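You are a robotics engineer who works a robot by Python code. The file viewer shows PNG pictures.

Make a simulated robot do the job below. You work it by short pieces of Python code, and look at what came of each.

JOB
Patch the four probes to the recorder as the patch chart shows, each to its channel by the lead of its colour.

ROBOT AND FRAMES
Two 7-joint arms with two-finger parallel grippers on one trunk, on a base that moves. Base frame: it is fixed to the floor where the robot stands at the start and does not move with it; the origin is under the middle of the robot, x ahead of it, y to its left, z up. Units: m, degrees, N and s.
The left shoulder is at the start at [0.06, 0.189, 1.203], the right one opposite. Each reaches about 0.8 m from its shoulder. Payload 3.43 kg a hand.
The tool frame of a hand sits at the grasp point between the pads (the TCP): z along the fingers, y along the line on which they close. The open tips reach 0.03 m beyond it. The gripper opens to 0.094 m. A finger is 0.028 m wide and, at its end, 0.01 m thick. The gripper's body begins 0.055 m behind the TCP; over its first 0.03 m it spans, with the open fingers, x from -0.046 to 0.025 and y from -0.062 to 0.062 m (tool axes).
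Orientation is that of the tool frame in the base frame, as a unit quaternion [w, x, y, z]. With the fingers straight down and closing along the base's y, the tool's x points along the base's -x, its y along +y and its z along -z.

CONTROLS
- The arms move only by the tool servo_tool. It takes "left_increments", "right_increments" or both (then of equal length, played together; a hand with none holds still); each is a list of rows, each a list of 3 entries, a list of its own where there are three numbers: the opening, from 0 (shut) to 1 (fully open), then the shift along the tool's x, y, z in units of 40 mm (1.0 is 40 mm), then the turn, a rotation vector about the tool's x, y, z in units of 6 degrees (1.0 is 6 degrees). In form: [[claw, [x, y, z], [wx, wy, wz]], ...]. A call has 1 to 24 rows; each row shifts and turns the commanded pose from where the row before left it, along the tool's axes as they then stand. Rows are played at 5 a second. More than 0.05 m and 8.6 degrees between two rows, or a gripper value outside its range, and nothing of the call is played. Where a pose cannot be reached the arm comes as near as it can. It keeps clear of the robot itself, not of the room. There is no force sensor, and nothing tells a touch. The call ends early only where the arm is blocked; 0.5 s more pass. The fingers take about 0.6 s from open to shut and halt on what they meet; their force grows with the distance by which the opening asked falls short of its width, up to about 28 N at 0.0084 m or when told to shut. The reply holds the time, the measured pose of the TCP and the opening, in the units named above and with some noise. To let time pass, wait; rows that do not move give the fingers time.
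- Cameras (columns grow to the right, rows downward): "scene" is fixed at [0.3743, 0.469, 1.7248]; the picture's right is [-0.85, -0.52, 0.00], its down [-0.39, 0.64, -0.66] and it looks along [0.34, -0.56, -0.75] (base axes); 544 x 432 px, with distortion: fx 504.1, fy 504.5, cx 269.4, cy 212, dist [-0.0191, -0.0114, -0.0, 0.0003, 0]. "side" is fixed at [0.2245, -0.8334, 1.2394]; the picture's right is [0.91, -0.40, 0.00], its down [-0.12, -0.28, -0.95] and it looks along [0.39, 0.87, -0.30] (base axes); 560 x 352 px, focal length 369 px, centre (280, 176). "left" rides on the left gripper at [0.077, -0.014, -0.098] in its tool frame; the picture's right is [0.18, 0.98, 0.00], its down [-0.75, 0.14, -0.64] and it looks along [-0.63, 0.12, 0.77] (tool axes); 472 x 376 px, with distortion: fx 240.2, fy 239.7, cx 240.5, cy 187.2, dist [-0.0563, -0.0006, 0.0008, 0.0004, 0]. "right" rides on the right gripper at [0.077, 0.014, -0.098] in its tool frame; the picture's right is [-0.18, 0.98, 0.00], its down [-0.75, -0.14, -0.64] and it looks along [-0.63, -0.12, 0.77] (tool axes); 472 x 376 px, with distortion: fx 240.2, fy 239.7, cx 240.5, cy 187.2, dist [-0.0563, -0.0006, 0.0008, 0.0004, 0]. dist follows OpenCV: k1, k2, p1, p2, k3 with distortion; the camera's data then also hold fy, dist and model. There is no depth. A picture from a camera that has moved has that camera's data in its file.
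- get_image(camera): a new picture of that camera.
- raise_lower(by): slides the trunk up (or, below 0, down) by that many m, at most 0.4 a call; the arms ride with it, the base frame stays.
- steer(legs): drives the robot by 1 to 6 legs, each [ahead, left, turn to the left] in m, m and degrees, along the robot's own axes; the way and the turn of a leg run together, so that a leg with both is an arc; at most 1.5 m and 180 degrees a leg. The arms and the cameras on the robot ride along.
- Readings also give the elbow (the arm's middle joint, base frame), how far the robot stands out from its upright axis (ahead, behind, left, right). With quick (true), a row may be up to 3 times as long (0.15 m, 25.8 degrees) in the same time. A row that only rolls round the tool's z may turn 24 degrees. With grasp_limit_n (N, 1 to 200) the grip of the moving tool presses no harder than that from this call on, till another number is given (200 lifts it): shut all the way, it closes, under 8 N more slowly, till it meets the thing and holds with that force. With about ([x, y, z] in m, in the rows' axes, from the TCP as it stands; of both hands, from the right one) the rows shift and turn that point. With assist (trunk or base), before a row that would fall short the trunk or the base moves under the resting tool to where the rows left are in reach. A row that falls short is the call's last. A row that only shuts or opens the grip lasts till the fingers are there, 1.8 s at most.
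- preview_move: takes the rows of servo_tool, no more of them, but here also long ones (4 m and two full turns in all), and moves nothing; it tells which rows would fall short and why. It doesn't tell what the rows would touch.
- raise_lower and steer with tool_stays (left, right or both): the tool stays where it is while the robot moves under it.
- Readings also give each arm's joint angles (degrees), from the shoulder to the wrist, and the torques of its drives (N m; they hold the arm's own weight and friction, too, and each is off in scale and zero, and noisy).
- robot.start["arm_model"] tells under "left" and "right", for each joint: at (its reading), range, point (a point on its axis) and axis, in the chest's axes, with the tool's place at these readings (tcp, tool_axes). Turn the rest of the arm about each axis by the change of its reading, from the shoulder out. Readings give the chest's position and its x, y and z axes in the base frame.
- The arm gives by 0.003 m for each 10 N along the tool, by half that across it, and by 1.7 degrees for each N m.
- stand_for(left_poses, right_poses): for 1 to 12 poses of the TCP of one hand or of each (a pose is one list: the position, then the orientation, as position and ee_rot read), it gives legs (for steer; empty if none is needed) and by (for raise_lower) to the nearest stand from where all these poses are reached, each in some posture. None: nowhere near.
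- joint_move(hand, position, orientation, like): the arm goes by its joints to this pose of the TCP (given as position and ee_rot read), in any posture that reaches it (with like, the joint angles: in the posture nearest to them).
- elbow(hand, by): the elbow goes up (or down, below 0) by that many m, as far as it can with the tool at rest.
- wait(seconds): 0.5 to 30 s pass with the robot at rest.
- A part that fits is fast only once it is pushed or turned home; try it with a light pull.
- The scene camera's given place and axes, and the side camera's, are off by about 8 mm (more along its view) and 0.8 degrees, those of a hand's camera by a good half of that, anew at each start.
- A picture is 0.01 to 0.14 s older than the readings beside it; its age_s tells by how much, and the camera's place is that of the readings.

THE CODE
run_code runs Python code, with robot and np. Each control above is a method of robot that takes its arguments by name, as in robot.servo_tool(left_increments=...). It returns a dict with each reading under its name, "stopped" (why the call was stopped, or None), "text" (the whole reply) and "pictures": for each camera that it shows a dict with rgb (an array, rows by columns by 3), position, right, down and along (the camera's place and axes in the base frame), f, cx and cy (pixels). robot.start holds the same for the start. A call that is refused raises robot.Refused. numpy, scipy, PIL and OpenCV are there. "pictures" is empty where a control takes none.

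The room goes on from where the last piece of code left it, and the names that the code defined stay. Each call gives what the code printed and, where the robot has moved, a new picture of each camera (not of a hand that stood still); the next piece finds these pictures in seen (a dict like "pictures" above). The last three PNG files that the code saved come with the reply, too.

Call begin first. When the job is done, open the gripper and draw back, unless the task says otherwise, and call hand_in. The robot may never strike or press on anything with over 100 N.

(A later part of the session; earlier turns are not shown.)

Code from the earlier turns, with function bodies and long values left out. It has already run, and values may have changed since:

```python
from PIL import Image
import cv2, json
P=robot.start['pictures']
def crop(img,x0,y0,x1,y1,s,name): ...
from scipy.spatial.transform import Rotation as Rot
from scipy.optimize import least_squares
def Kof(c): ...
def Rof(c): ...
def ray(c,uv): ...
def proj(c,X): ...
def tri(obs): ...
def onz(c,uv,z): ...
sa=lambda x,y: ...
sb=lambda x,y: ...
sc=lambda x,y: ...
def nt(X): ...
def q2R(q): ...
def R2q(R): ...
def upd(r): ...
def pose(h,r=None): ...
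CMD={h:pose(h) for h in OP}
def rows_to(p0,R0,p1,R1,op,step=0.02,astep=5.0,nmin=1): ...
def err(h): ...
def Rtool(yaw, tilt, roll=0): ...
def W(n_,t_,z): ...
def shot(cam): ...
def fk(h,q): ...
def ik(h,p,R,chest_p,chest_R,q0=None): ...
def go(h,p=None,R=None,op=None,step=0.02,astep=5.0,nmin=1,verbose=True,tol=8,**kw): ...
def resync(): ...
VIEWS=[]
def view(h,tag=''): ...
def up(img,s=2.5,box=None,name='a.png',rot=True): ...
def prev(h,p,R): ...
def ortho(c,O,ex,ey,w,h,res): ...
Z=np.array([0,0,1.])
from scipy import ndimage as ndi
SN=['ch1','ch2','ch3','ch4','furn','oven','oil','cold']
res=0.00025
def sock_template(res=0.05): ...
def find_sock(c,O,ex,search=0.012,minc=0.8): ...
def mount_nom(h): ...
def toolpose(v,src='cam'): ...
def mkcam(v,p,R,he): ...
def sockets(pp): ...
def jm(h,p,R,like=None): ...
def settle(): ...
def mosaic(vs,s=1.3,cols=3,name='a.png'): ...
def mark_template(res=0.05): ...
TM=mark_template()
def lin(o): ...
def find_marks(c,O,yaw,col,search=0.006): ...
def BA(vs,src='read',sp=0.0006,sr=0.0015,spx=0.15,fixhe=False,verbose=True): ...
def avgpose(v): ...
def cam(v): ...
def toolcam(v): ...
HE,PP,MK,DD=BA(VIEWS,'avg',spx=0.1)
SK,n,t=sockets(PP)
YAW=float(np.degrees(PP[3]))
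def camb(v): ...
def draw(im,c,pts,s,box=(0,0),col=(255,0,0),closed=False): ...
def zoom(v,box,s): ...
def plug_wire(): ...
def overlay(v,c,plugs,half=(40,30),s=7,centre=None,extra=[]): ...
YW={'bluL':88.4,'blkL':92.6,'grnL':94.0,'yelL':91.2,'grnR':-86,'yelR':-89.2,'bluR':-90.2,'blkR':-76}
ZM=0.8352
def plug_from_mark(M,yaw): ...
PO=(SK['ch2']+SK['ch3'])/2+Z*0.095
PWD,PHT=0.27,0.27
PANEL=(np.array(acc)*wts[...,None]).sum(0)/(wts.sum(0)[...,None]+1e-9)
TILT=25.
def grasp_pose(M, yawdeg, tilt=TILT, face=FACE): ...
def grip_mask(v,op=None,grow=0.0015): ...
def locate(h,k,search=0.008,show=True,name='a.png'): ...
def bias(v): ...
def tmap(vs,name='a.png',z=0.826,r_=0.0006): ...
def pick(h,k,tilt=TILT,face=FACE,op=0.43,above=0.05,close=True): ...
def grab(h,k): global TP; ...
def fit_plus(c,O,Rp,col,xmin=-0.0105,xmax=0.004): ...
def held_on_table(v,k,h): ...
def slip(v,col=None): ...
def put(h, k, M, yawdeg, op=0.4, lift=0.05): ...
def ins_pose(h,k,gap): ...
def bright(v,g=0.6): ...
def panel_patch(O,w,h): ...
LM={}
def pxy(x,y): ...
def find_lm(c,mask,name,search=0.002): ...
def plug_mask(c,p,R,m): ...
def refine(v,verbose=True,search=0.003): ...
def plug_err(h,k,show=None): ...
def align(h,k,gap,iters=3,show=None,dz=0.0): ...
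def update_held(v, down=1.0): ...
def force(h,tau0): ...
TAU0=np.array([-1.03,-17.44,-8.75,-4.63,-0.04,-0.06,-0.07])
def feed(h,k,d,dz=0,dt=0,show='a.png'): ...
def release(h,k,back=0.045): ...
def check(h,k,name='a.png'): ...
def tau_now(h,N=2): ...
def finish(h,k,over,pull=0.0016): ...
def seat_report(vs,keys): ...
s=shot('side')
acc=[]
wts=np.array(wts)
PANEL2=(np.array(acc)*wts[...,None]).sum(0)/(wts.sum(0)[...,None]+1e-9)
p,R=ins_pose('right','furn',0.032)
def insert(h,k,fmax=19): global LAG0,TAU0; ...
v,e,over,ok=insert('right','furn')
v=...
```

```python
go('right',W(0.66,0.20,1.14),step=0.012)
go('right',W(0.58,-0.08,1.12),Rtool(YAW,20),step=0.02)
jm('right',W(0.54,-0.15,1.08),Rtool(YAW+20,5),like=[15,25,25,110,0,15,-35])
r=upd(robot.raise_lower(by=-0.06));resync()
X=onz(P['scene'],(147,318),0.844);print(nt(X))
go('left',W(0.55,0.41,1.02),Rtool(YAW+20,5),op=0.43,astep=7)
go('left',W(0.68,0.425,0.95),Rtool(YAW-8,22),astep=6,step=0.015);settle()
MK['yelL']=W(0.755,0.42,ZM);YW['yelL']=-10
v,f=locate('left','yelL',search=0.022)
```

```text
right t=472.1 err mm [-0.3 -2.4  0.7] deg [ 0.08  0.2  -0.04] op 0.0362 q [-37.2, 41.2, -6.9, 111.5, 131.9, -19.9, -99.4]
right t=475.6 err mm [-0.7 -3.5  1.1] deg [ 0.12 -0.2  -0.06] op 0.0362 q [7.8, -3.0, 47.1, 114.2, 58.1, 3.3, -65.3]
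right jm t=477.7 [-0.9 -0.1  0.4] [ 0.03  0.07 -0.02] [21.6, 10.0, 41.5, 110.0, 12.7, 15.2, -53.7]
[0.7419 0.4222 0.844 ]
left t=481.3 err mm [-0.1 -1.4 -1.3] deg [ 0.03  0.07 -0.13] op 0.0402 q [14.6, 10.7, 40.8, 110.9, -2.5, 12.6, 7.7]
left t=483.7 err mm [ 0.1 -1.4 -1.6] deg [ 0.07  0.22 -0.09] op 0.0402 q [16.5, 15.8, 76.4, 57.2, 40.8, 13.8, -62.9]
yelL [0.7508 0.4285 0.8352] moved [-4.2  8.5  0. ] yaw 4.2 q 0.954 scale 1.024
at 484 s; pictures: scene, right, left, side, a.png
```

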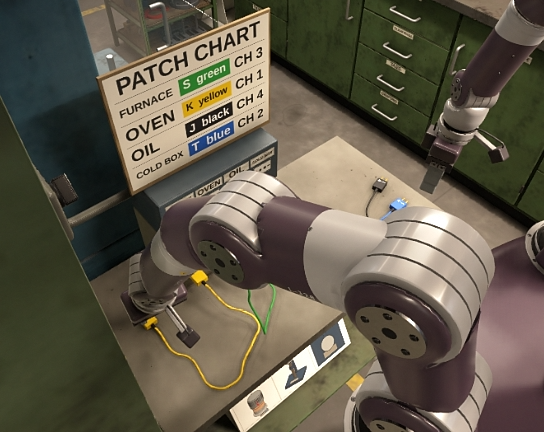

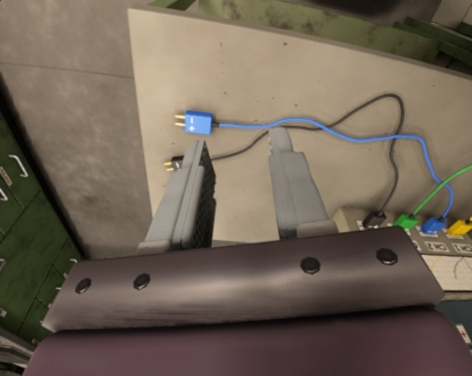

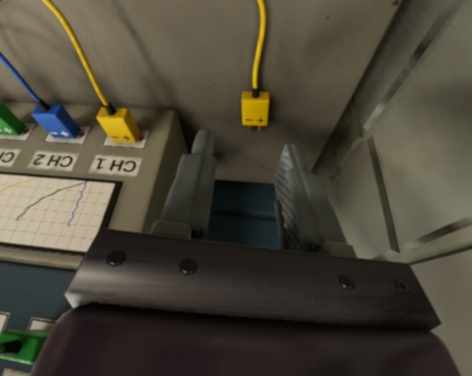

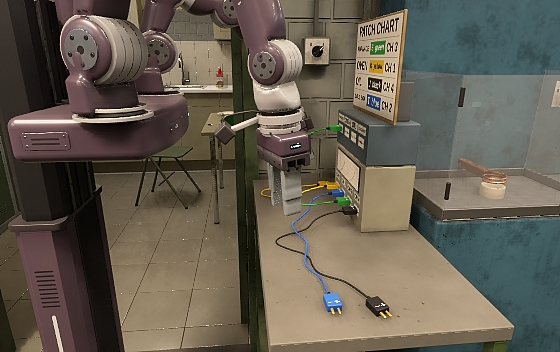

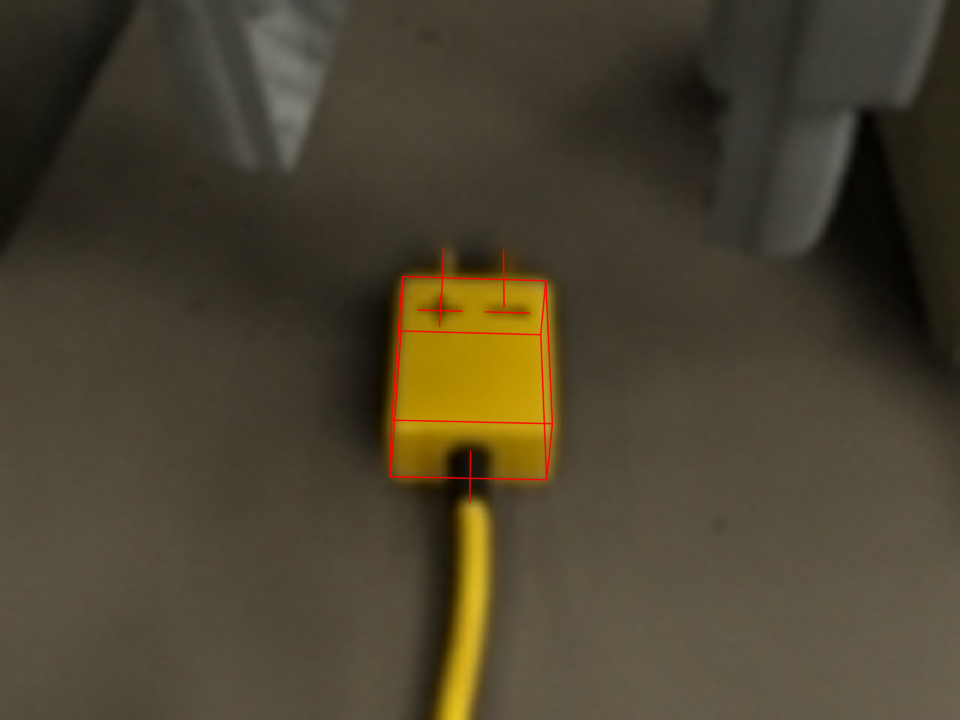

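```python
v=pick('left','yelL',above=0.04,face=0.0305)
```

```text
left t=485.6 err mm [ 0.5 -2.6  0.8] deg [-0.05  0.35 -0.04] op 0.0402 q [13.0, 36.0, 66.0, 49.6, 44.3, 5.4, -52.1]
yelL [0.7501 0.4287 0.8352] moved [-0.7  0.2  0. ] yaw 4.4 q 0.943 scale 0.983
NOT FOUND None
Traceback (most recent call last):
  File "code62", line 2, in <module>
    v=pick('left','yelL',above=0.04,face=0.0305)
  File "code30", line 10, in pick
    if f is None: raise RuntimeError('plug not found')
                  ^^^^^^^^^^^^^^^^^^^^^^^^^^^^^^^^^^^^
RuntimeError: plug not found
at 488 s; pictures: scene, left, side
```

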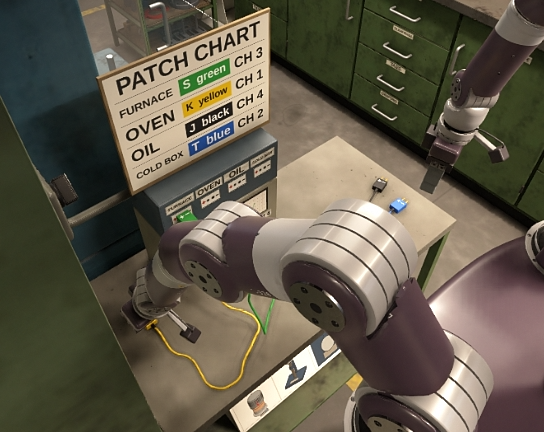

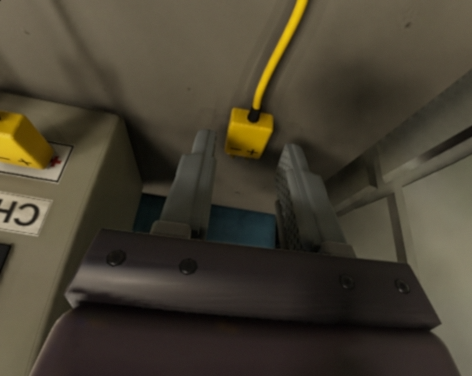

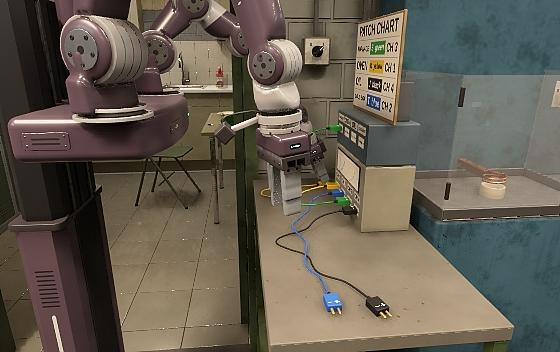

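```python
v=VIEWS[-1];yaw=np.radians(YAW+YW['yelL'])
M,q=fit_plus(cam(v),MK['yelL'],Rot.from_euler('z',yaw).as_matrix(),'yel',-0.0105,0.0105);print(nt(M),q)
im0=overlay(bright(v),cam(v),[plug_from_mark(M,yaw)],(45,40),9);Image.fromarray(im0).save('b.png')
if q>0.6 and np.linalg.norm(M-MK['yelL'])<0.003:
    MK['yelL']=(M+MK['yelL'])/2;b,bR=bias(v);p,R=grasp_pose(MK['yelL'],YW['yelL'],TILT,0.0305)
    go('left',p-b,bR.T@R,step=0.005);settle();v=view('left');print('tool-goal',nt(avgpose(v)[0]-p)*1000)
    v=grab('left','yelL')
```

```text
[0.7539 0.432  0.8352] 0.23693796076768892
at 488 s; pictures: b.png
```

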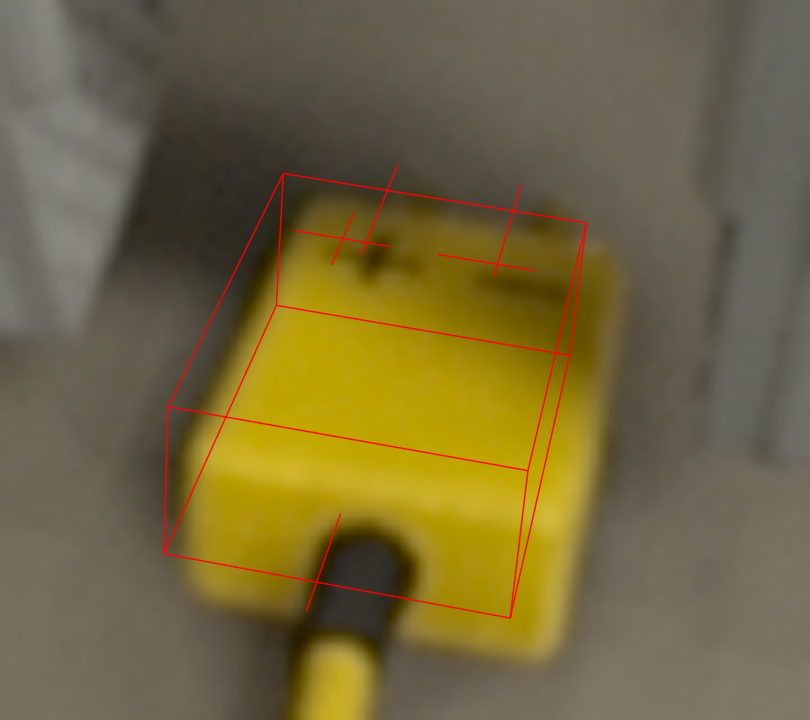

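```python
def fit_plus(c,O,Rp,col,xmin=-0.0105,xmax=0.004):
    ex=-Rp[:,1];ey=-Rp[:,0]
    for it in range(2):
        cx=(xmax+xmin)/2
        o=lin(ortho(c,O+ex*cx,ex,ey,xmax-xmin,0.011,res))@np.array([.3,.59,.11])
        if col=='yel': o=np.log(o+0.003)
        yy,xx=np.mgrid[0:o.shape[0],0:o.shape[1]].astype(float);xn=(xx-xx.mean())/40;yn=(yy-yy.mean())/22
        xx+=cx/res-(o.shape[1]-1)/2;yy-=(o.shape[0]-1)/2
        sg=-1 if col=='yel' else 1
        Bg=np.stack([xn**i*yn**j for i in range(4) for j in range(3) if i+j<=3],-1).reshape(o.size,-1);Q,_=np.linalg.qr(Bg)
        y=o.ravel()-Q@(Q.T@o.ravel());y/=y.std()
        def model(p):
            p=p-[20,20,0,0];B=ndi.gaussian_filter(TM,(abs(p[3]),abs(p[2])))
            D=sg*ndi.map_coordinates(B,[yy-p[1]+79.5,xx-p[0]+79.5],order=1).ravel();D=D-Q@(Q.T@D)
            return max(0,D@y)/(D@D+1e-12)*D-y
        g=[(a,b) for a in range(-8,9,2) for b in range(-10,11,2)] if it==0 else [(0,0)]
        a,b=min(g,key=lambda s:np.sum(model(np.array([20+s[0],20+s[1],2.5,4.]))**2))
        s=least_squares(model,[20+a,20+b,2.5,4],diff_step=2e-3,max_nfev=25,bounds=([5,5,1,1],[35,35,7,9]))
        O=O+ex*(s.x[0]-20)*res+ey*(s.x[1]-20)*res
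    return O,1-np.var(s.fun)
M,q=fit_plus(cam(v),MK['yelL'],Rot.from_euler('z',yaw).as_matrix(),'yel',-0.0105,0.0105);print(nt(M),q)
im0=overlay(bright(v),cam(v),[plug_from_mark(M,yaw)],(45,40),9);Image.fromarray(im0).save('b.png')
if q>0.6 and np.linalg.norm(M-MK['yelL'])<0.003:
    MK['yelL']=(M+MK['yelL'])/2;b,bR=bias(v);p,R=grasp_pose(MK['yelL'],YW['yelL'],TILT,0.0305)
    go('left',p-b,bR.T@R,step=0.005);settle();v=view('left');print('tool-goal',nt(avgpose(v)[0]-p)*1000)
    v=grab('left','yelL')
```

```text
[0.7515 0.4287 0.8352] 0.8673158672045067
left t=488.7 err mm [-0.7 -1.8 -0.1] deg [-0.48 -0.15  0.2 ] op 0.0402 q [13.3, 43.0, 71.2, 37.2, 46.6, 5.3, -54.3]
tool-goal [-1.2 -0.8 -0.2]
left t=491.1 err mm [-0.9 -1.4  0.3] deg [-0.36 -0.05  0.22] op 0.0251 q [13.3, 42.9, 71.0, 37.5, 46.4, 5.3, -54.1]
plug in tool [-16.89   0.61  38.89] [-179.83  -25.15 -180.  ] face ahead 31.8 tool z 0.8564 q 0.875
at 492 s; pictures: scene, left, side, b.png, a.png
```

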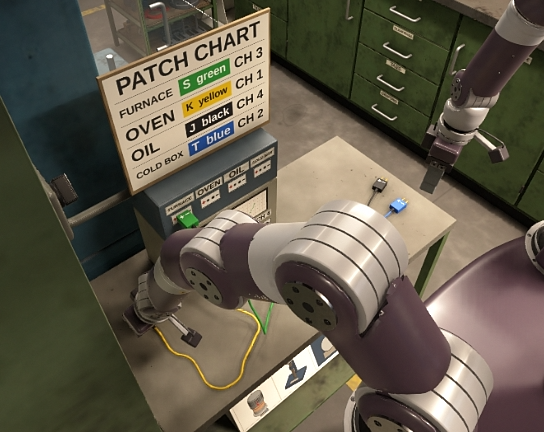

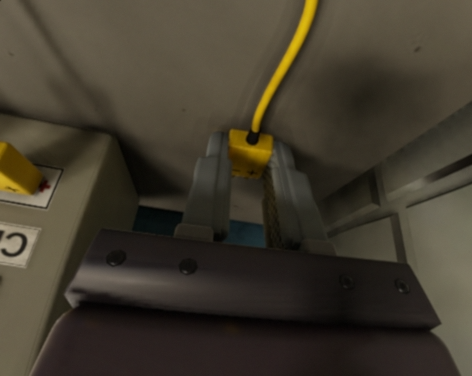

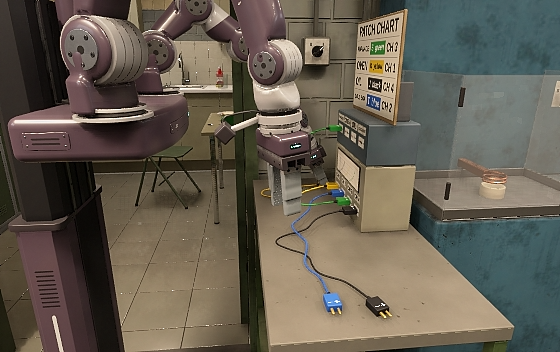

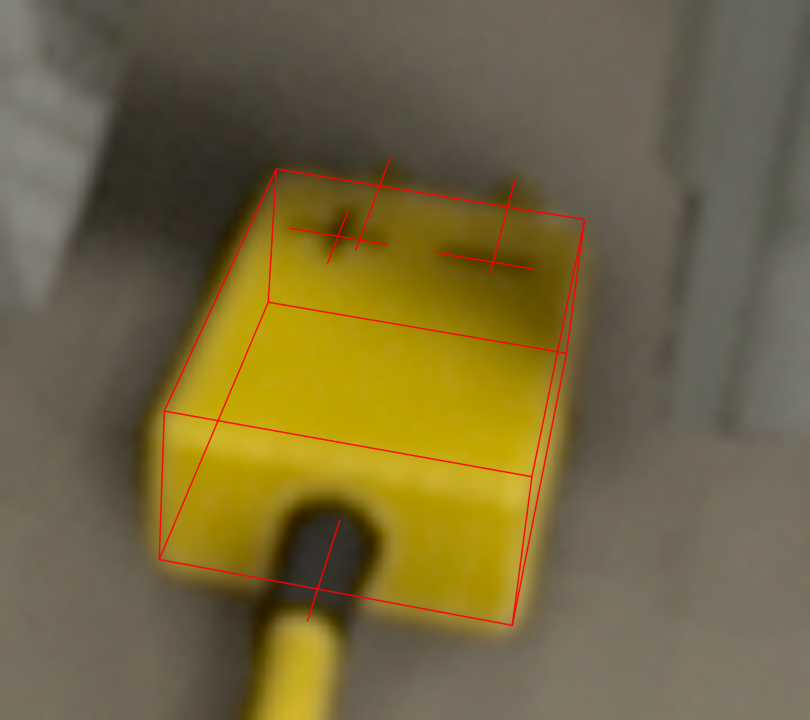

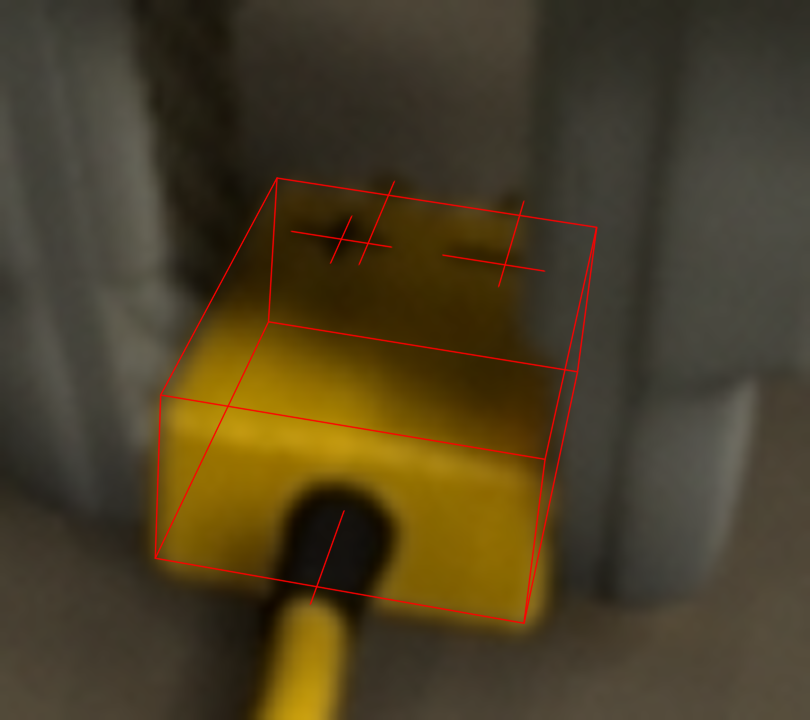

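```python
go('left',CMD['left'][0]+Z*0.03-n*0.01-t*0.003,step=0.008);settle();v=view('left');slip(v)
go('left',W(0.68,0.41,1.0),Rtool(YAW,25),step=0.012)
r=upd(robot.raise_lower(by=0.05));resync()
go('left',W(0.65,0.385,1.125),Rtool(YAW,25),step=0.012)
go('left',W(0.635,0.245,1.125),Rtool(YAW,25),step=0.01);settle();v=view('left');slip(v)
go('right',W(0.56,-0.10,1.04),Rtool(YAW+80,28),op=1.0,astep=7);settle()
vr=view('right');up(vr['rgb'],2.5)
```

```text
left t=492.8 err mm [-1.  -1.9  0.8] deg [-0.36 -0.05  0.22] op 0.0251 q [13.2, 33.7, 74.0, 43.6, 45.9, 5.3, -53.5]
slip mm [ 0.06 -0.04  0.  ] q 0.818 op 0.0251
left t=496.4 err mm [-0.5 -1.6 -1. ] deg [-0.05 -0.25  0.  ] op 0.0251 q [13.1, 5.9, 72.7, 69.8, 39.3, 8.7, -50.8]
left t=499.6 err mm [2.  1.3 1.3] deg [-0.26  0.15  0.18] op 0.0251 q [10.5, -0.2, 51.0, 97.1, 31.9, 8.8, -40.9]
left t=503.0 err mm [0.8 0.5 1.6] deg [-0.26  0.15  0.18] op 0.0251 q [-15.5, 29.1, -1.3, 132.1, 57.1, -7.5, -42.5]
slip mm [ 0.02  0.07 -0.  ] q 0.869 op 0.0251
right t=506.0 err mm [-0.2  0.6 -0.9] deg [0.19 0.14 0.26] op 0.094 q [26.6, 6.9, 69.5, 79.0, 42.4, 41.7, -143.2]
at 507 s; pictures: scene, right, left, side, a.png
```

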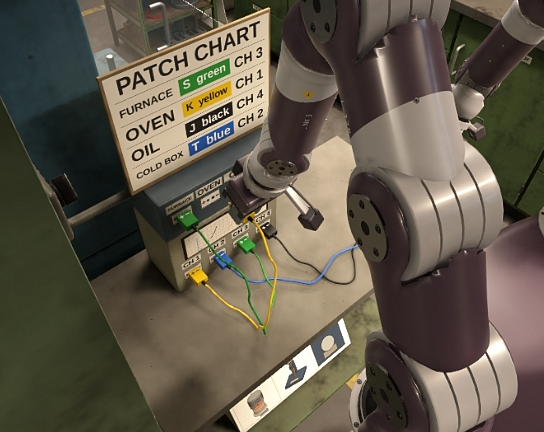

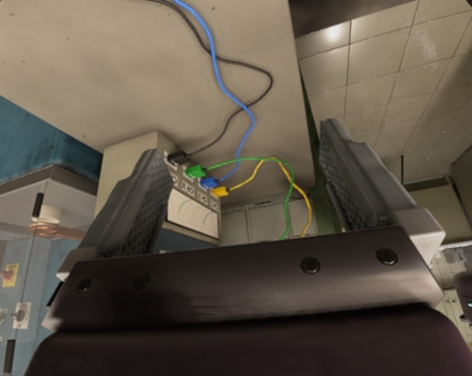

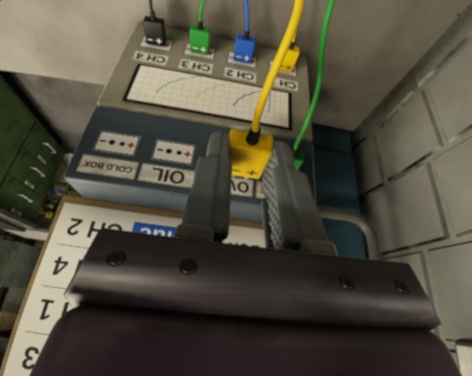

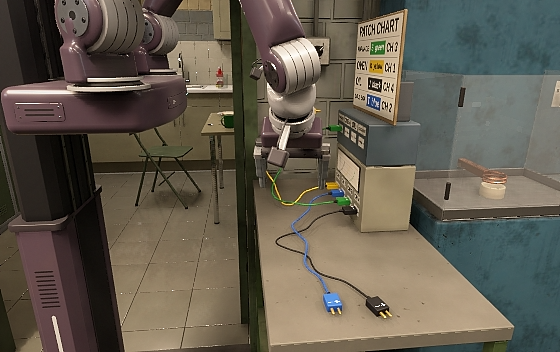

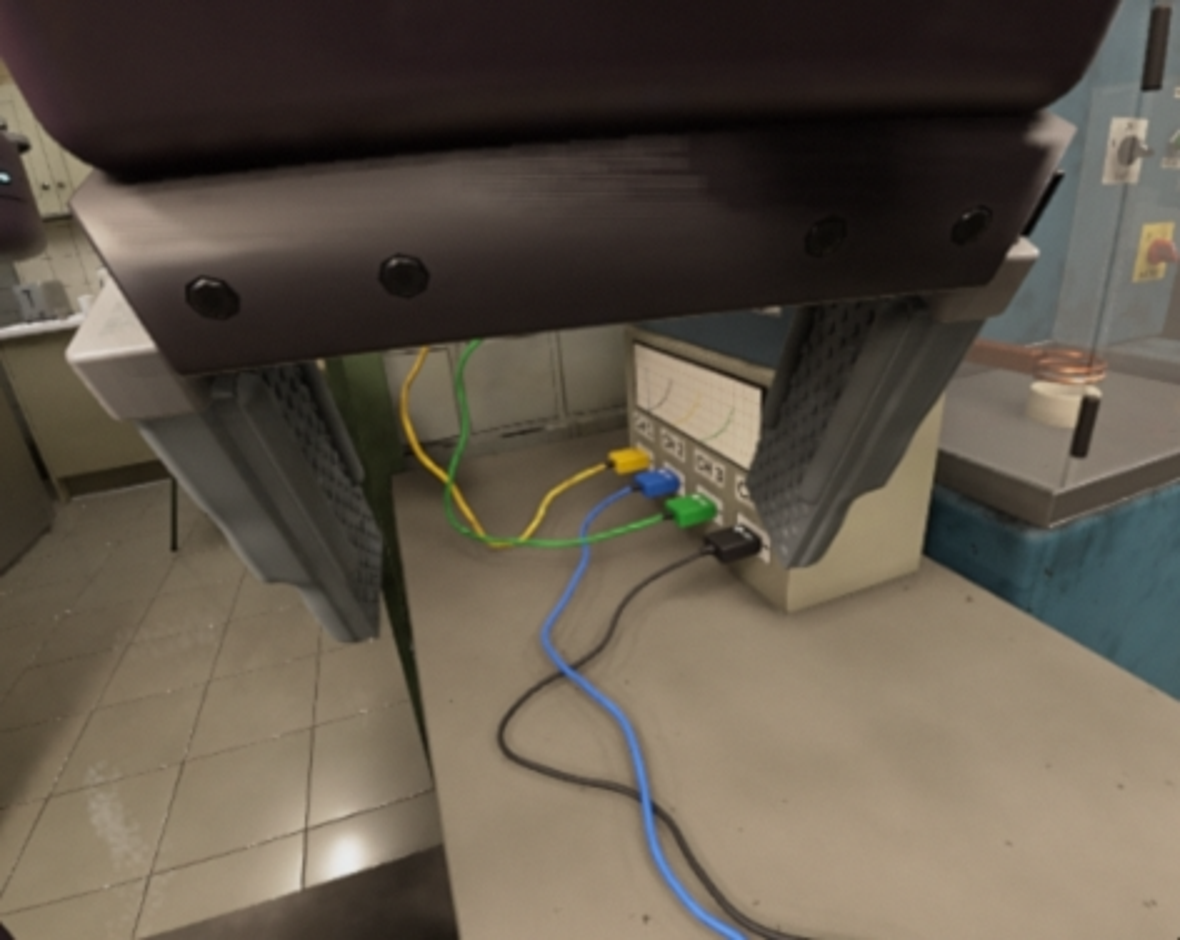

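```python
p,R=ins_pose('left','oven',0.034)
go('left',p+Z*0.02-n*0.008,R,step=0.008)
go('left',p,R,step=0.007);settle();v=view('left');update_held(v,0.85)
v=align('left','oven',0.020,4,'a.png')
```

```text
left t=508.7 err mm [0.4 2.2 1.1] deg [-0.03  0.21  0.05] op 0.0251 q [-14.1, 38.7, -0.2, 121.2, 54.4, -7.0, -41.2]
left t=510.4 err mm [0.1 0.5 0.6] deg [-0.01  0.34  0.07] op 0.0251 q [-13.8, 40.0, 5.3, 115.7, 46.2, -7.7, -33.2]
slip mm [-0.01  0.06  0.  ] q 0.871 op 0.0251
 plug moved [-0.    0.06 -0.01]
 lm 19 rms px 0.29 corr [ 0.5  0.1 -0.7] | face(n,t,z) mm [-33.6   0.5   0.3] tip [-18.6   0.6   0.2] ang [-0.03  0.28  0.03] lag [0.5 0.5 0.5]
 lm 18 rms px 0.34 corr [-0.1  0.3  0.2] | face(n,t,z) mm [-19.9   0.1   0.5] tip [-4.9  0.1  0.5] ang [ 0.06 -0.32  0.01] lag [0.5 0.5 0.7]
 lm 19 rms px 0.34 corr [0.3 0.2 0.4] | face(n,t,z) mm [-19.7   0.1   0.1] tip [-4.7  0.1  0.1] ang [-0.28  0.08  0.  ] lag [0.8 0.7 0.9]
at 514 s; pictures: scene, left, side, a.png
```

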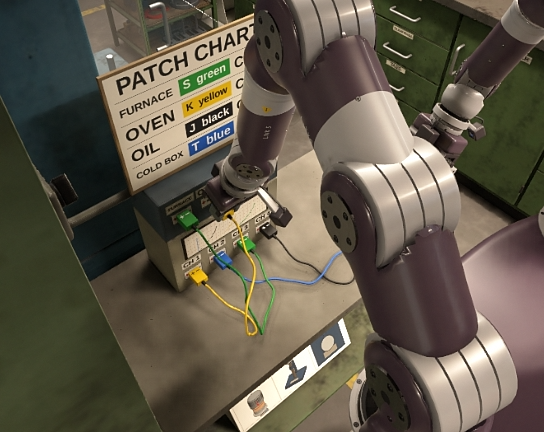

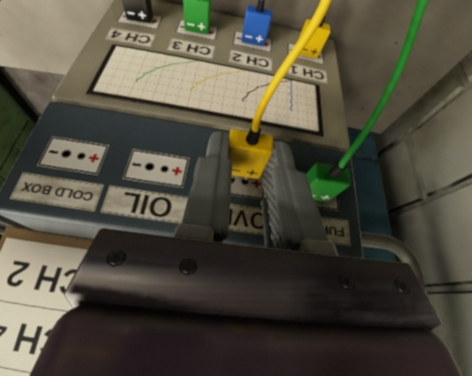

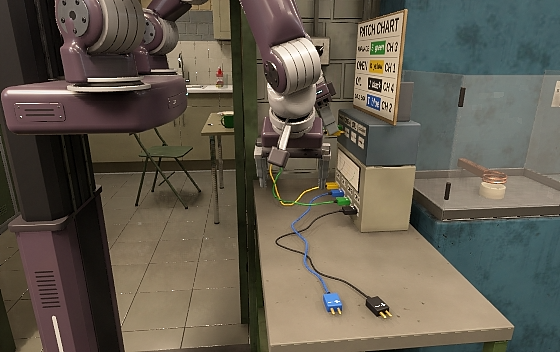

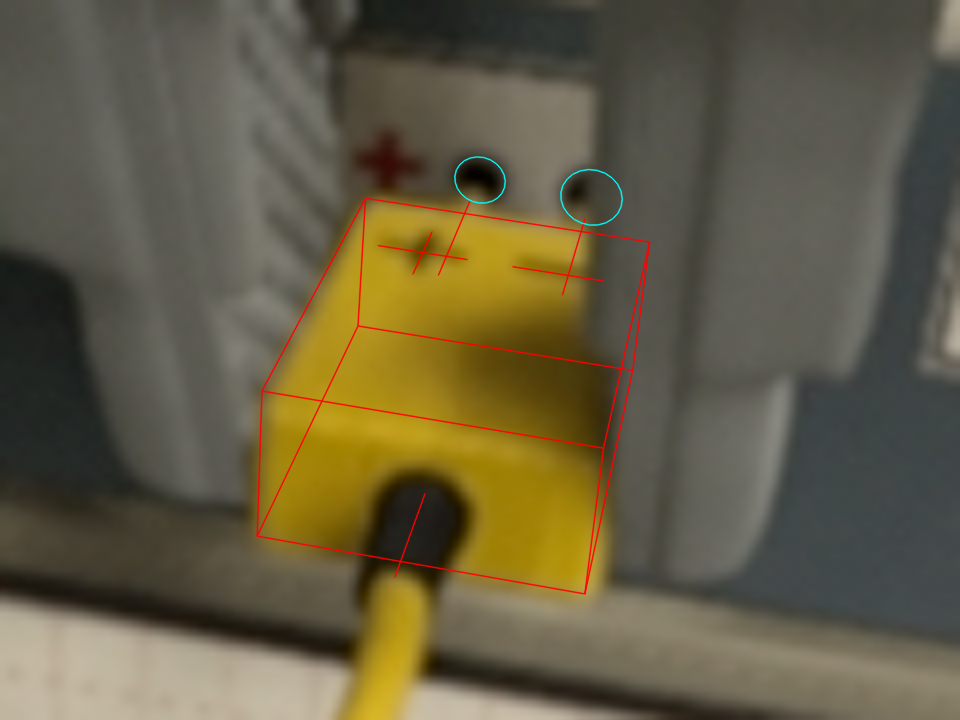

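```python
v,e,over,ok=insert('left','oven')
if ok and -e@n<0.0018: v=finish('left','oven',over)
```

```text
lm 19 rms px 0.36 corr [0.7 0.3 0.5] | face(n,t,z) mm [-17.2   0.3  -0.5] tip [-2.2  0.3 -0.5] ang [-0.28  0.07  0.02] lag [0.3 1.  0.3]
 lm 18 rms px 0.37 corr [ 0.8  0.4 -0. ] | face(n,t,z) mm [-14.1  -0.1   0.9] tip [ 0.9 -0.1  0.9] ang [-0.29  0.04 -0.03] lag [0.4 0.8 1.2]
slip mm [ 0.02 -0.    0.  ] q 0.866 op 0.0251
   force n,t,z [-2.   0.6  2.2]
 lm 18 rms px 0.36 corr [0.  0.3 0. ] | face(n,t,z) mm [-11.   0.  -0.] tip [ 4.  0. -0.] ang [-0.28  0.13  0.03] lag [0.5 0.9 0.3]
slip mm [ 0.03 -0.01  0.  ] q 0.878 op 0.0251
   force n,t,z [-1.4 -0.2  2.9]
 lm 19 rms px 0.36 corr [ 0.3 -0.4  0.2] | face(n,t,z) mm [-9.5  0.1 -0.5] tip [ 5.5  0.1 -0.6] ang [-0.22  0.3  -0.03] lag [-0.9  1.  -0.1]
slip mm [ 0.01 -0.02 -0.  ] q 0.872 op 0.0251
   force n,t,z [-0.1  0.1  5.4]
 lm 19 rms px 0.38 corr [ 0.2 -0.5 -0.4] | face(n,t,z) mm [-8.   0.1 -0.5] tip [ 7.   0.1 -0.6] ang [-0.22  0.37 -0.01] lag [-2.3  0.9 -0. ]
slip mm [ 0.01 -0.02  0.  ] q 0.875 op 0.0251
   force n,t,z [1.2 0.6 4. ]
 lm 18 rms px 0.34 corr [ 1.  -0.5 -0. ] | face(n,t,z) mm [-5.6  0.1 -0.5] tip [ 9.4  0.1 -0.6] ang [-0.21  0.37 -0.02] lag [-2.  1. -0.]
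slip mm [ 0.02 -0.02 -0.  ] q 0.871 op 0.0251
   force n,t,z [1.6 0.6 4.5]
 lm 18 rms px 0.34 corr [ 1.  -0.5  0. ] | face(n,t,z) mm [-5.3  0.1 -0.5] tip [ 9.7  0.1 -0.6] ang [-0.2   0.39 -0.04] lag [-3.6  1.   0. ]
slip mm [ 0.02 -0.01 -0.  ] q 0.874 op 0.0251
   force n,t,z [3.2 0.7 3.6]
 lm 19 rms px 0.38 corr [-0.5  0.  -0.4] | face(n,t,z) mm [-4.2  0.1 -0.5] tip [10.8  0.1 -0.6] ang [-0.19  0.38 -0.08] lag [-4.6  1.  -0. ]
slip mm [ 0.03 -0.02  0.  ] q 0.874 op 0.0251
   force n,t,z [3.5 0.7 4.6]
 lm 18 rms px 0.40 corr [ 0.5 -0.8  0.1] | face(n,t,z) mm [-3.3  0.2 -0.5] tip [11.7  0.2 -0.6] ang [-0.21  0.46 -0.1 ] lag [-5.6  1.1  0. ]
slip mm [ 0.02 -0.02  0.  ] q 0.868 op 0.0251
   force n,t,z [5.1 1.4 4.8]
 lm 19 rms px 0.42 corr [0.2 0.2 0.2] | face(n,t,z) mm [-0.5  0.2 -0.5] tip [14.5  0.2 -0.6] ang [-0.18  0.35  0.05] lag [-4.9  1.  -0. ]
slip mm [ 0.08 -0.01 -0.  ] q 0.876 op 0.0251
   force n,t,z [3.3 0.2 5.3]
 lm 19 rms px 0.42 corr [ 0.1 -0.8 -0. ] | face(n,t,z) mm [ 0.8  0.3 -0.5] tip [15.8  0.3 -0.6] ang [-0.21  0.39 -0.05] lag [-4.8  1.2  0. ]
slip mm [ 0.03 -0.01 -0.  ] q 0.872 op 0.0251
   force n,t,z [4.  1.1 5.2]
 lm 19 rms px 0.42 corr [ 0.1 -0.7  0. ] | face(n,t,z) mm [ 1.   0.3 -0.5] tip [16.   0.2 -0.6] ang [-0.16  0.43 -0.04] lag [-6.   1.1  0. ]
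slip mm [ 0.05 -0.01 -0.  ] q 0.869 op 0.0251
   force n,t,z [5.1 0.5 6.3]
STOPS at gap -1.0 mm, over 6.3
 lm 19 rms px 0.42 corr [ 0.  -0.7  0. ] | face(n,t,z) mm [ 0.9  0.3 -0.5] tip [15.9  0.2 -0.6] ang [-0.16  0.43 -0.04] lag [-6.   1.1  0. ]
 lm 18 rms px 0.38 corr [ 0.3 -0.4  0.1] | face(n,t,z) mm [ 0.9  0.2 -0.5] tip [15.9  0.2 -0.6] ang [-0.14  0.29 -0.02] lag [ 1.8  1.1 -0.1]
slip mm [ 0.05 -0.01 -0.  ] q 0.867 op 0.0251
   force n,t,z [-5.1  0.8  7.9]
 pull moved it 0.01 mm
 lm 19 rms px 0.42 corr [-0.1 -0.4  0. ] | face(n,t,z) mm [ 0.9  0.3 -0.5] tip [15.9  0.2 -0.6] ang [-0.26  0.37 -0.09] lag [-4.7  1.2  0. ]
slip mm [ 0.06 -0.03 -0.  ] q 0.87 op 0.0251
   force n,t,z [3.2 2.4 6.2]
 after press 0.02 mm
left t=535.7 err mm [1.  1.2 0.1] deg [0.   0.41 0.21] op 0.036 q [-13.7, 42.3, -11.3, 124.1, 96.9, -5.5, -84.2]
 lm 20 rms px 0.29 corr [ 0.8 -0.  -0.3] oven yelL marks off home (mm) (array([0. , 0.1, 0. ]), np.float64(0.94), np.float64(1.2))
at 536 s; pictures: scene, left, side, a.png
```

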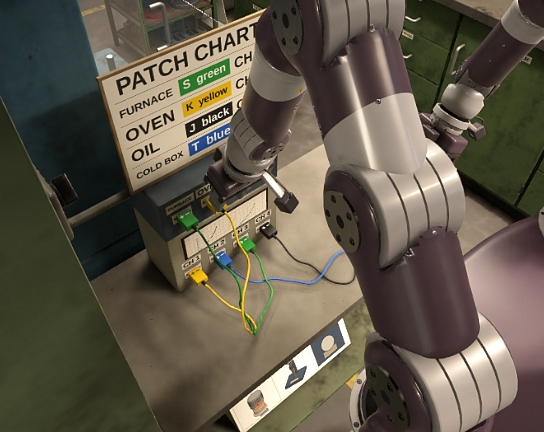

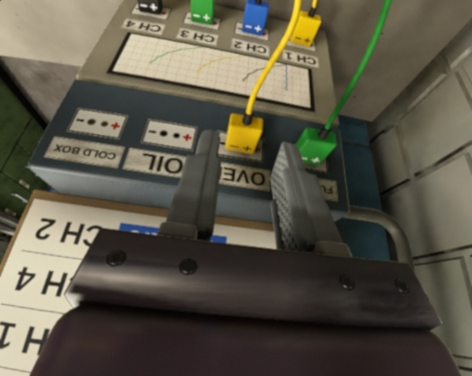

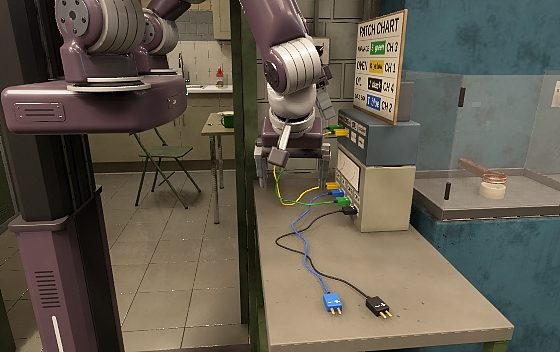

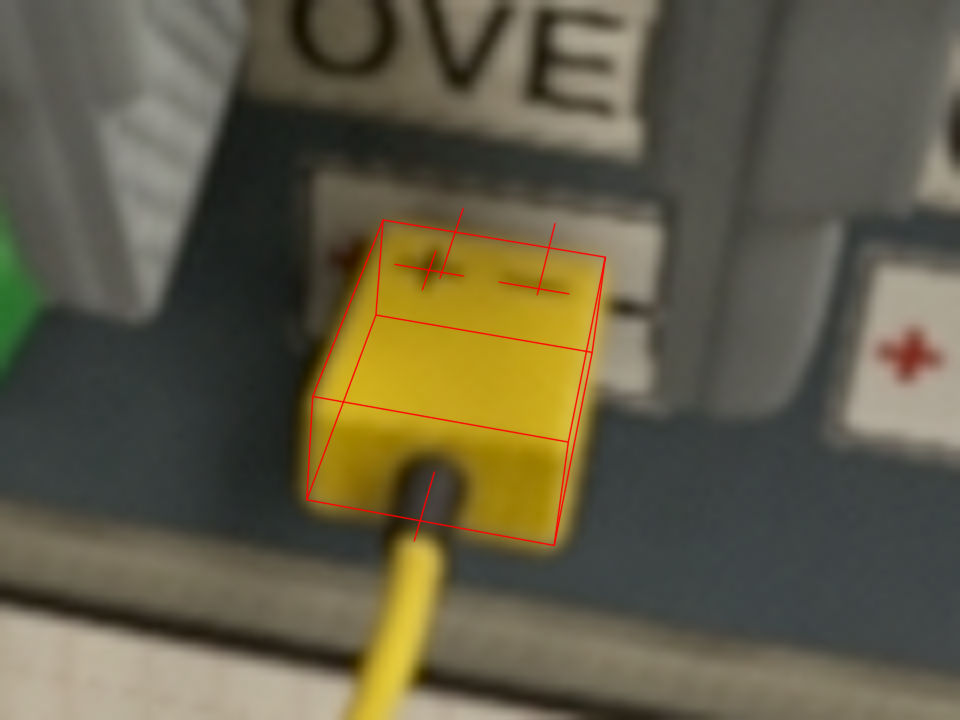

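```python
go('left',W(0.66,0.26,1.15),op=0.6,step=0.012)
go('left',W(0.54,0.38,1.14),Rtool(YAW,12),step=0.015)
go('right',W(0.58,-0.14,1.0),Rtool(YAW,8),op=0.43,astep=7)
go('right',W(0.62,-0.17,0.94),Rtool(YAW-85,22),astep=7);settle()
v,f=locate('right','bluR',search=0.012,name='b.png')
if f is not None: v=pick('right','bluR',above=0.04,face=0.0305)
```

```text
left t=537.7 err mm [0.6 1.3 1.1] deg [0.01 0.29 0.1 ] op 0.0569 q [-11.6, 32.6, -12.3, 132.5, 119.8, -5.3, -109.1]
STOPPED None
clock: 539.3
left_position: [0.6746, 0.1119, 1.1457]
left_ee_rot: [0.168, 0.155, 0.973, -0.025]
left_opening: 0.0569
left_joint angles: [-3.0, 27.5, -11.8, 141.7, 158.4, -3.2, -155.6]
left_joint torques: [0.02, -13.44, -5.87, -3.09, -0.12, 0.41, 0.04]
left_elbow: [0.4802, 0.1805, 1.5767]
left hand out of reach, approached as far as the arm can: row 6 (row 6: joint 5 at its end (1 is at the shoulder); short by 0.01 m and 1.0 degrees)
right_position: [0.5015, -0.2687, 1.0389]
right_ee_rot: [0.207, -0.499, 0.832, 0.124]
right_opening: 0.094
right_joint angles: [26.6, 7.0, 69.4, 79.0, 42.4, 41.6, -143.0]
right_joint torques: [-1.22, -12.3, -8.12, -3.6, 0.37, 0.34, -0.09]
right_elbow: [0.3557, -0.2537, 1.4559]
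left joints allow a turn about the tool's z of: [10.0, -330.0]
trunk travel left (down, up): [-0.864, 0.126]
robot x, y, heading: [0.2262, 0.0768, -18.1]
stands out: [0.439, 0.251, 0.257, 0.394]
chest position: [0.2262, 0.0736, 1.2914]
chest axes: [[0.9507, -0.3101, -0.0014], [0.3101, 0.9507, 0.0004], [0.0012, -0.0008, 1.0]]
Traceback (most recent call last):
  File "code68", line 3, in <module>
    go('left',W(0.54,0.38,1.14),Rtool(YAW,12),step=0.015)
    ~~^^^^^^^^^^^^^^^^^^^^^^^^^^^^^^^^^^^^^^^^^^^^^^^^^^^
  File "code7", line 10, in go
    print('STOPPED',r['stopped']);CMD[h]=pose(h);print(r['text']);raise RuntimeError('stopped')
                                                                  ^^^^^^^^^^^^^^^^^^^^^^^^^^^^^
RuntimeError: stopped
at 539 s; pictures: scene, left, side
```

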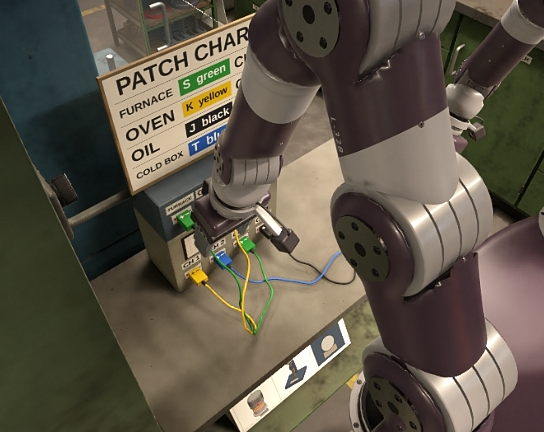

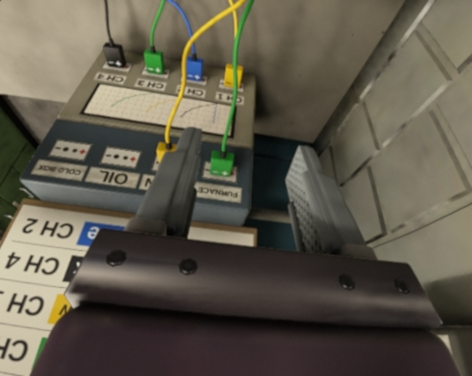

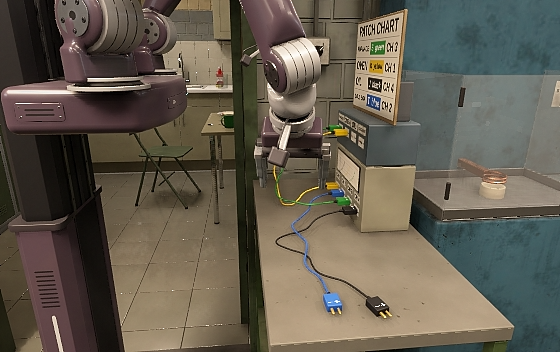

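```python
jm('left',W(0.58,0.35,1.16),Rtool(YAW,12),like=[3,10,15,130,0,10,-3])
go('right',W(0.58,-0.14,1.0),Rtool(YAW,8),op=0.43,astep=7)
go('right',W(0.62,-0.17,0.94),Rtool(YAW-85,22),astep=7);settle()
v,f=locate('right','bluR',search=0.012,name='b.png')
if f is not None: v=pick('right','bluR',above=0.04,face=0.0305)
```

```text
left jm t=543.3 [-0.1  0.4 -0.5] [-0.05  0.15 -0.03] [4.3, 22.8, -12.6, 140.6, 3.3, 17.3, -7.3]
right t=546.3 err mm [-1.9  0.5 -0.2] deg [-0.12  0.   -0.09] op 0.0409 q [16.9, 28.3, 35.0, 107.2, 49.3, 2.9, -66.0]
right t=549.3 err mm [-1.6  0.1 -1.3] deg [ 0.17  0.04 -0.3 ] op 0.0409 q [7.2, 47.6, 30.4, 91.4, 104.5, -22.2, -28.5]
bluR [ 0.6204 -0.1967  0.8352] moved [-0.2  0.6  0. ] yaw -89.5 q 0.977 scale 1.037
right t=550.7 err mm [-2.3 -0.3  0.5] deg [ 0.01  0.35 -0.05] op 0.0409 q [6.0, 57.3, 32.2, 81.6, 103.0, -25.8, -21.6]
bluR [ 0.6203 -0.1987  0.8352] moved [-0.1 -2.1  0. ] yaw -89.0 q 0.982 scale 1.027
bluR [ 0.6204 -0.1962  0.8352] moved [0.1 2.6 0. ] yaw -88.7 q 0.974 scale 1.007
bluR [ 0.6211 -0.1957  0.8352] moved [0.7 0.5 0. ] yaw -89.2 q 0.977 scale 1.0
tool-goal [ 0.4 -0.2 -1.3] [-0.14  0.07  0.04]
right t=556.4 err mm [-1.9  0.6 -0.8] deg [ 0.13  0.21 -0.1 ] op 0.0247 q [5.8, 64.3, 32.9, 74.9, 99.7, -25.3, -18.7]
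plug in tool [-16.45   0.33  36.91] [-179.72  -24.99 -180.  ] face ahead 30.5 tool z 0.8549 q 0.92
at 557 s; pictures: scene, right, left, side, b.png, a.png
```

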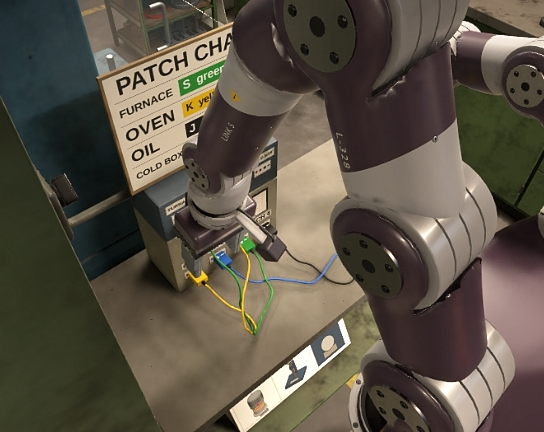

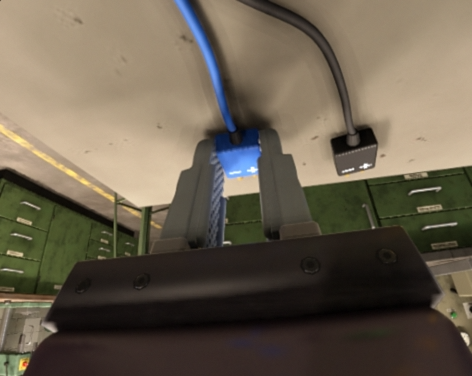

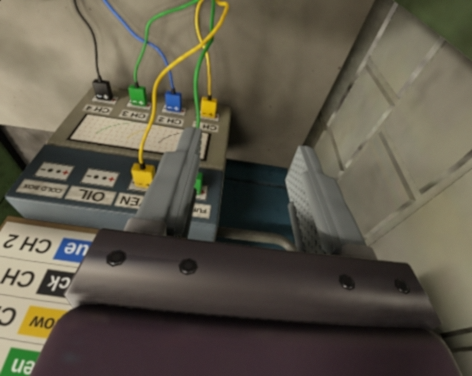

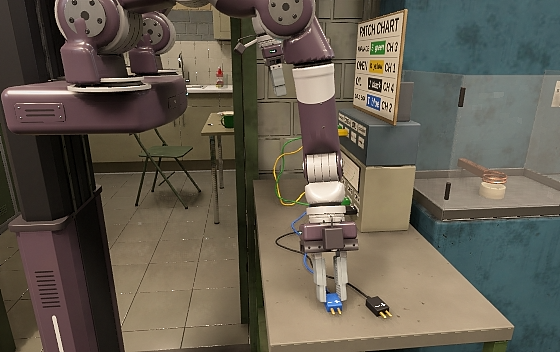

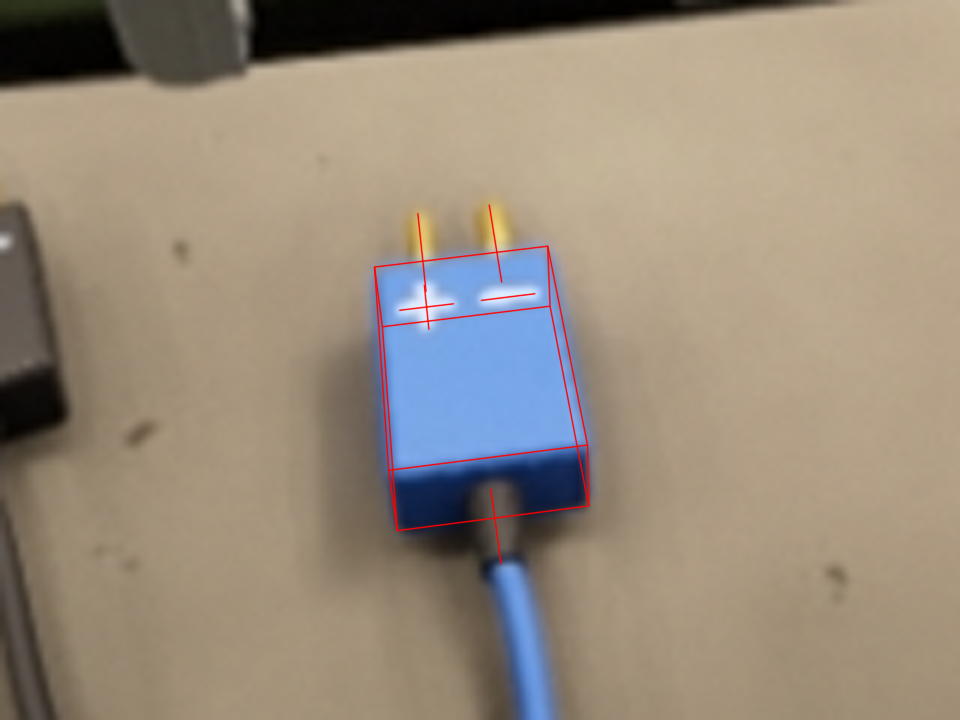

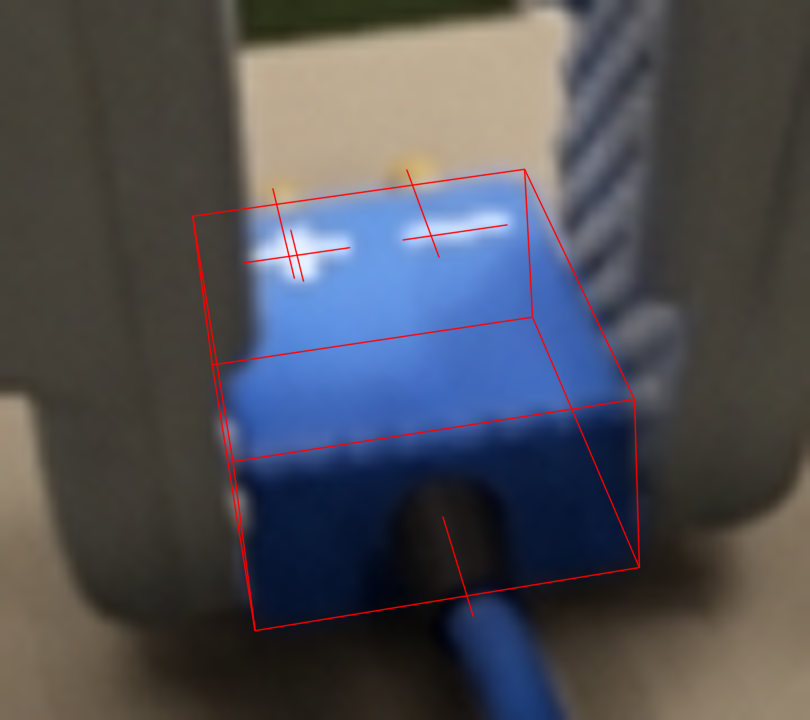

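```python
go('right',CMD['right'][0]+Z*0.03+t*0.012,step=0.008);settle();v=view('right');slip(v)
go('right',W(0.63,-0.07,0.98),Rtool(YAW-60,25),step=0.012,astep=4)
go('right',W(0.66,0.03,1.07),Rtool(YAW-25,25),step=0.012,astep=4)
p,R=ins_pose('right','cold',0.04)
go('right',p+Z*0.015,R,step=0.012,astep=4);settle();v=view('right');slip(v)
s=shot('side');up(s['rgb'],4,(220,60,500,330),'b.png',False)
```

```text
right t=558.3 err mm [-1.  1. -0.] deg [ 0.04  0.14 -0.08] op 0.0247 q [4.0, 58.7, 32.5, 80.4, 102.3, -25.7, -19.5]
slip mm [-0.02  0.    0.  ] q 0.92 op 0.0247
right t=561.5 err mm [ 1.   0.9 -1.5] deg [ 0.09  0.33 -0.4 ] op 0.0247 q [-9.2, 38.4, 35.2, 96.8, 91.5, -23.3, -24.1]
right t=564.6 err mm [ 1.   0.9 -0.1] deg [-0.02  0.02 -0.27] op 0.0247 q [-19.4, 30.7, 20.7, 109.3, 92.5, -17.3, -50.8]
right t=567.1 err mm [0.9 0.5 0. ] deg [ 0.   -0.08  0.06] op 0.0247 q [-25.7, 39.2, 6.3, 109.8, 99.2, -10.9, -76.1]
slip mm [-0.05 -0.11 -0.  ] q 0.917 op 0.0247
at 568 s; pictures: scene, right, side, b.png
```

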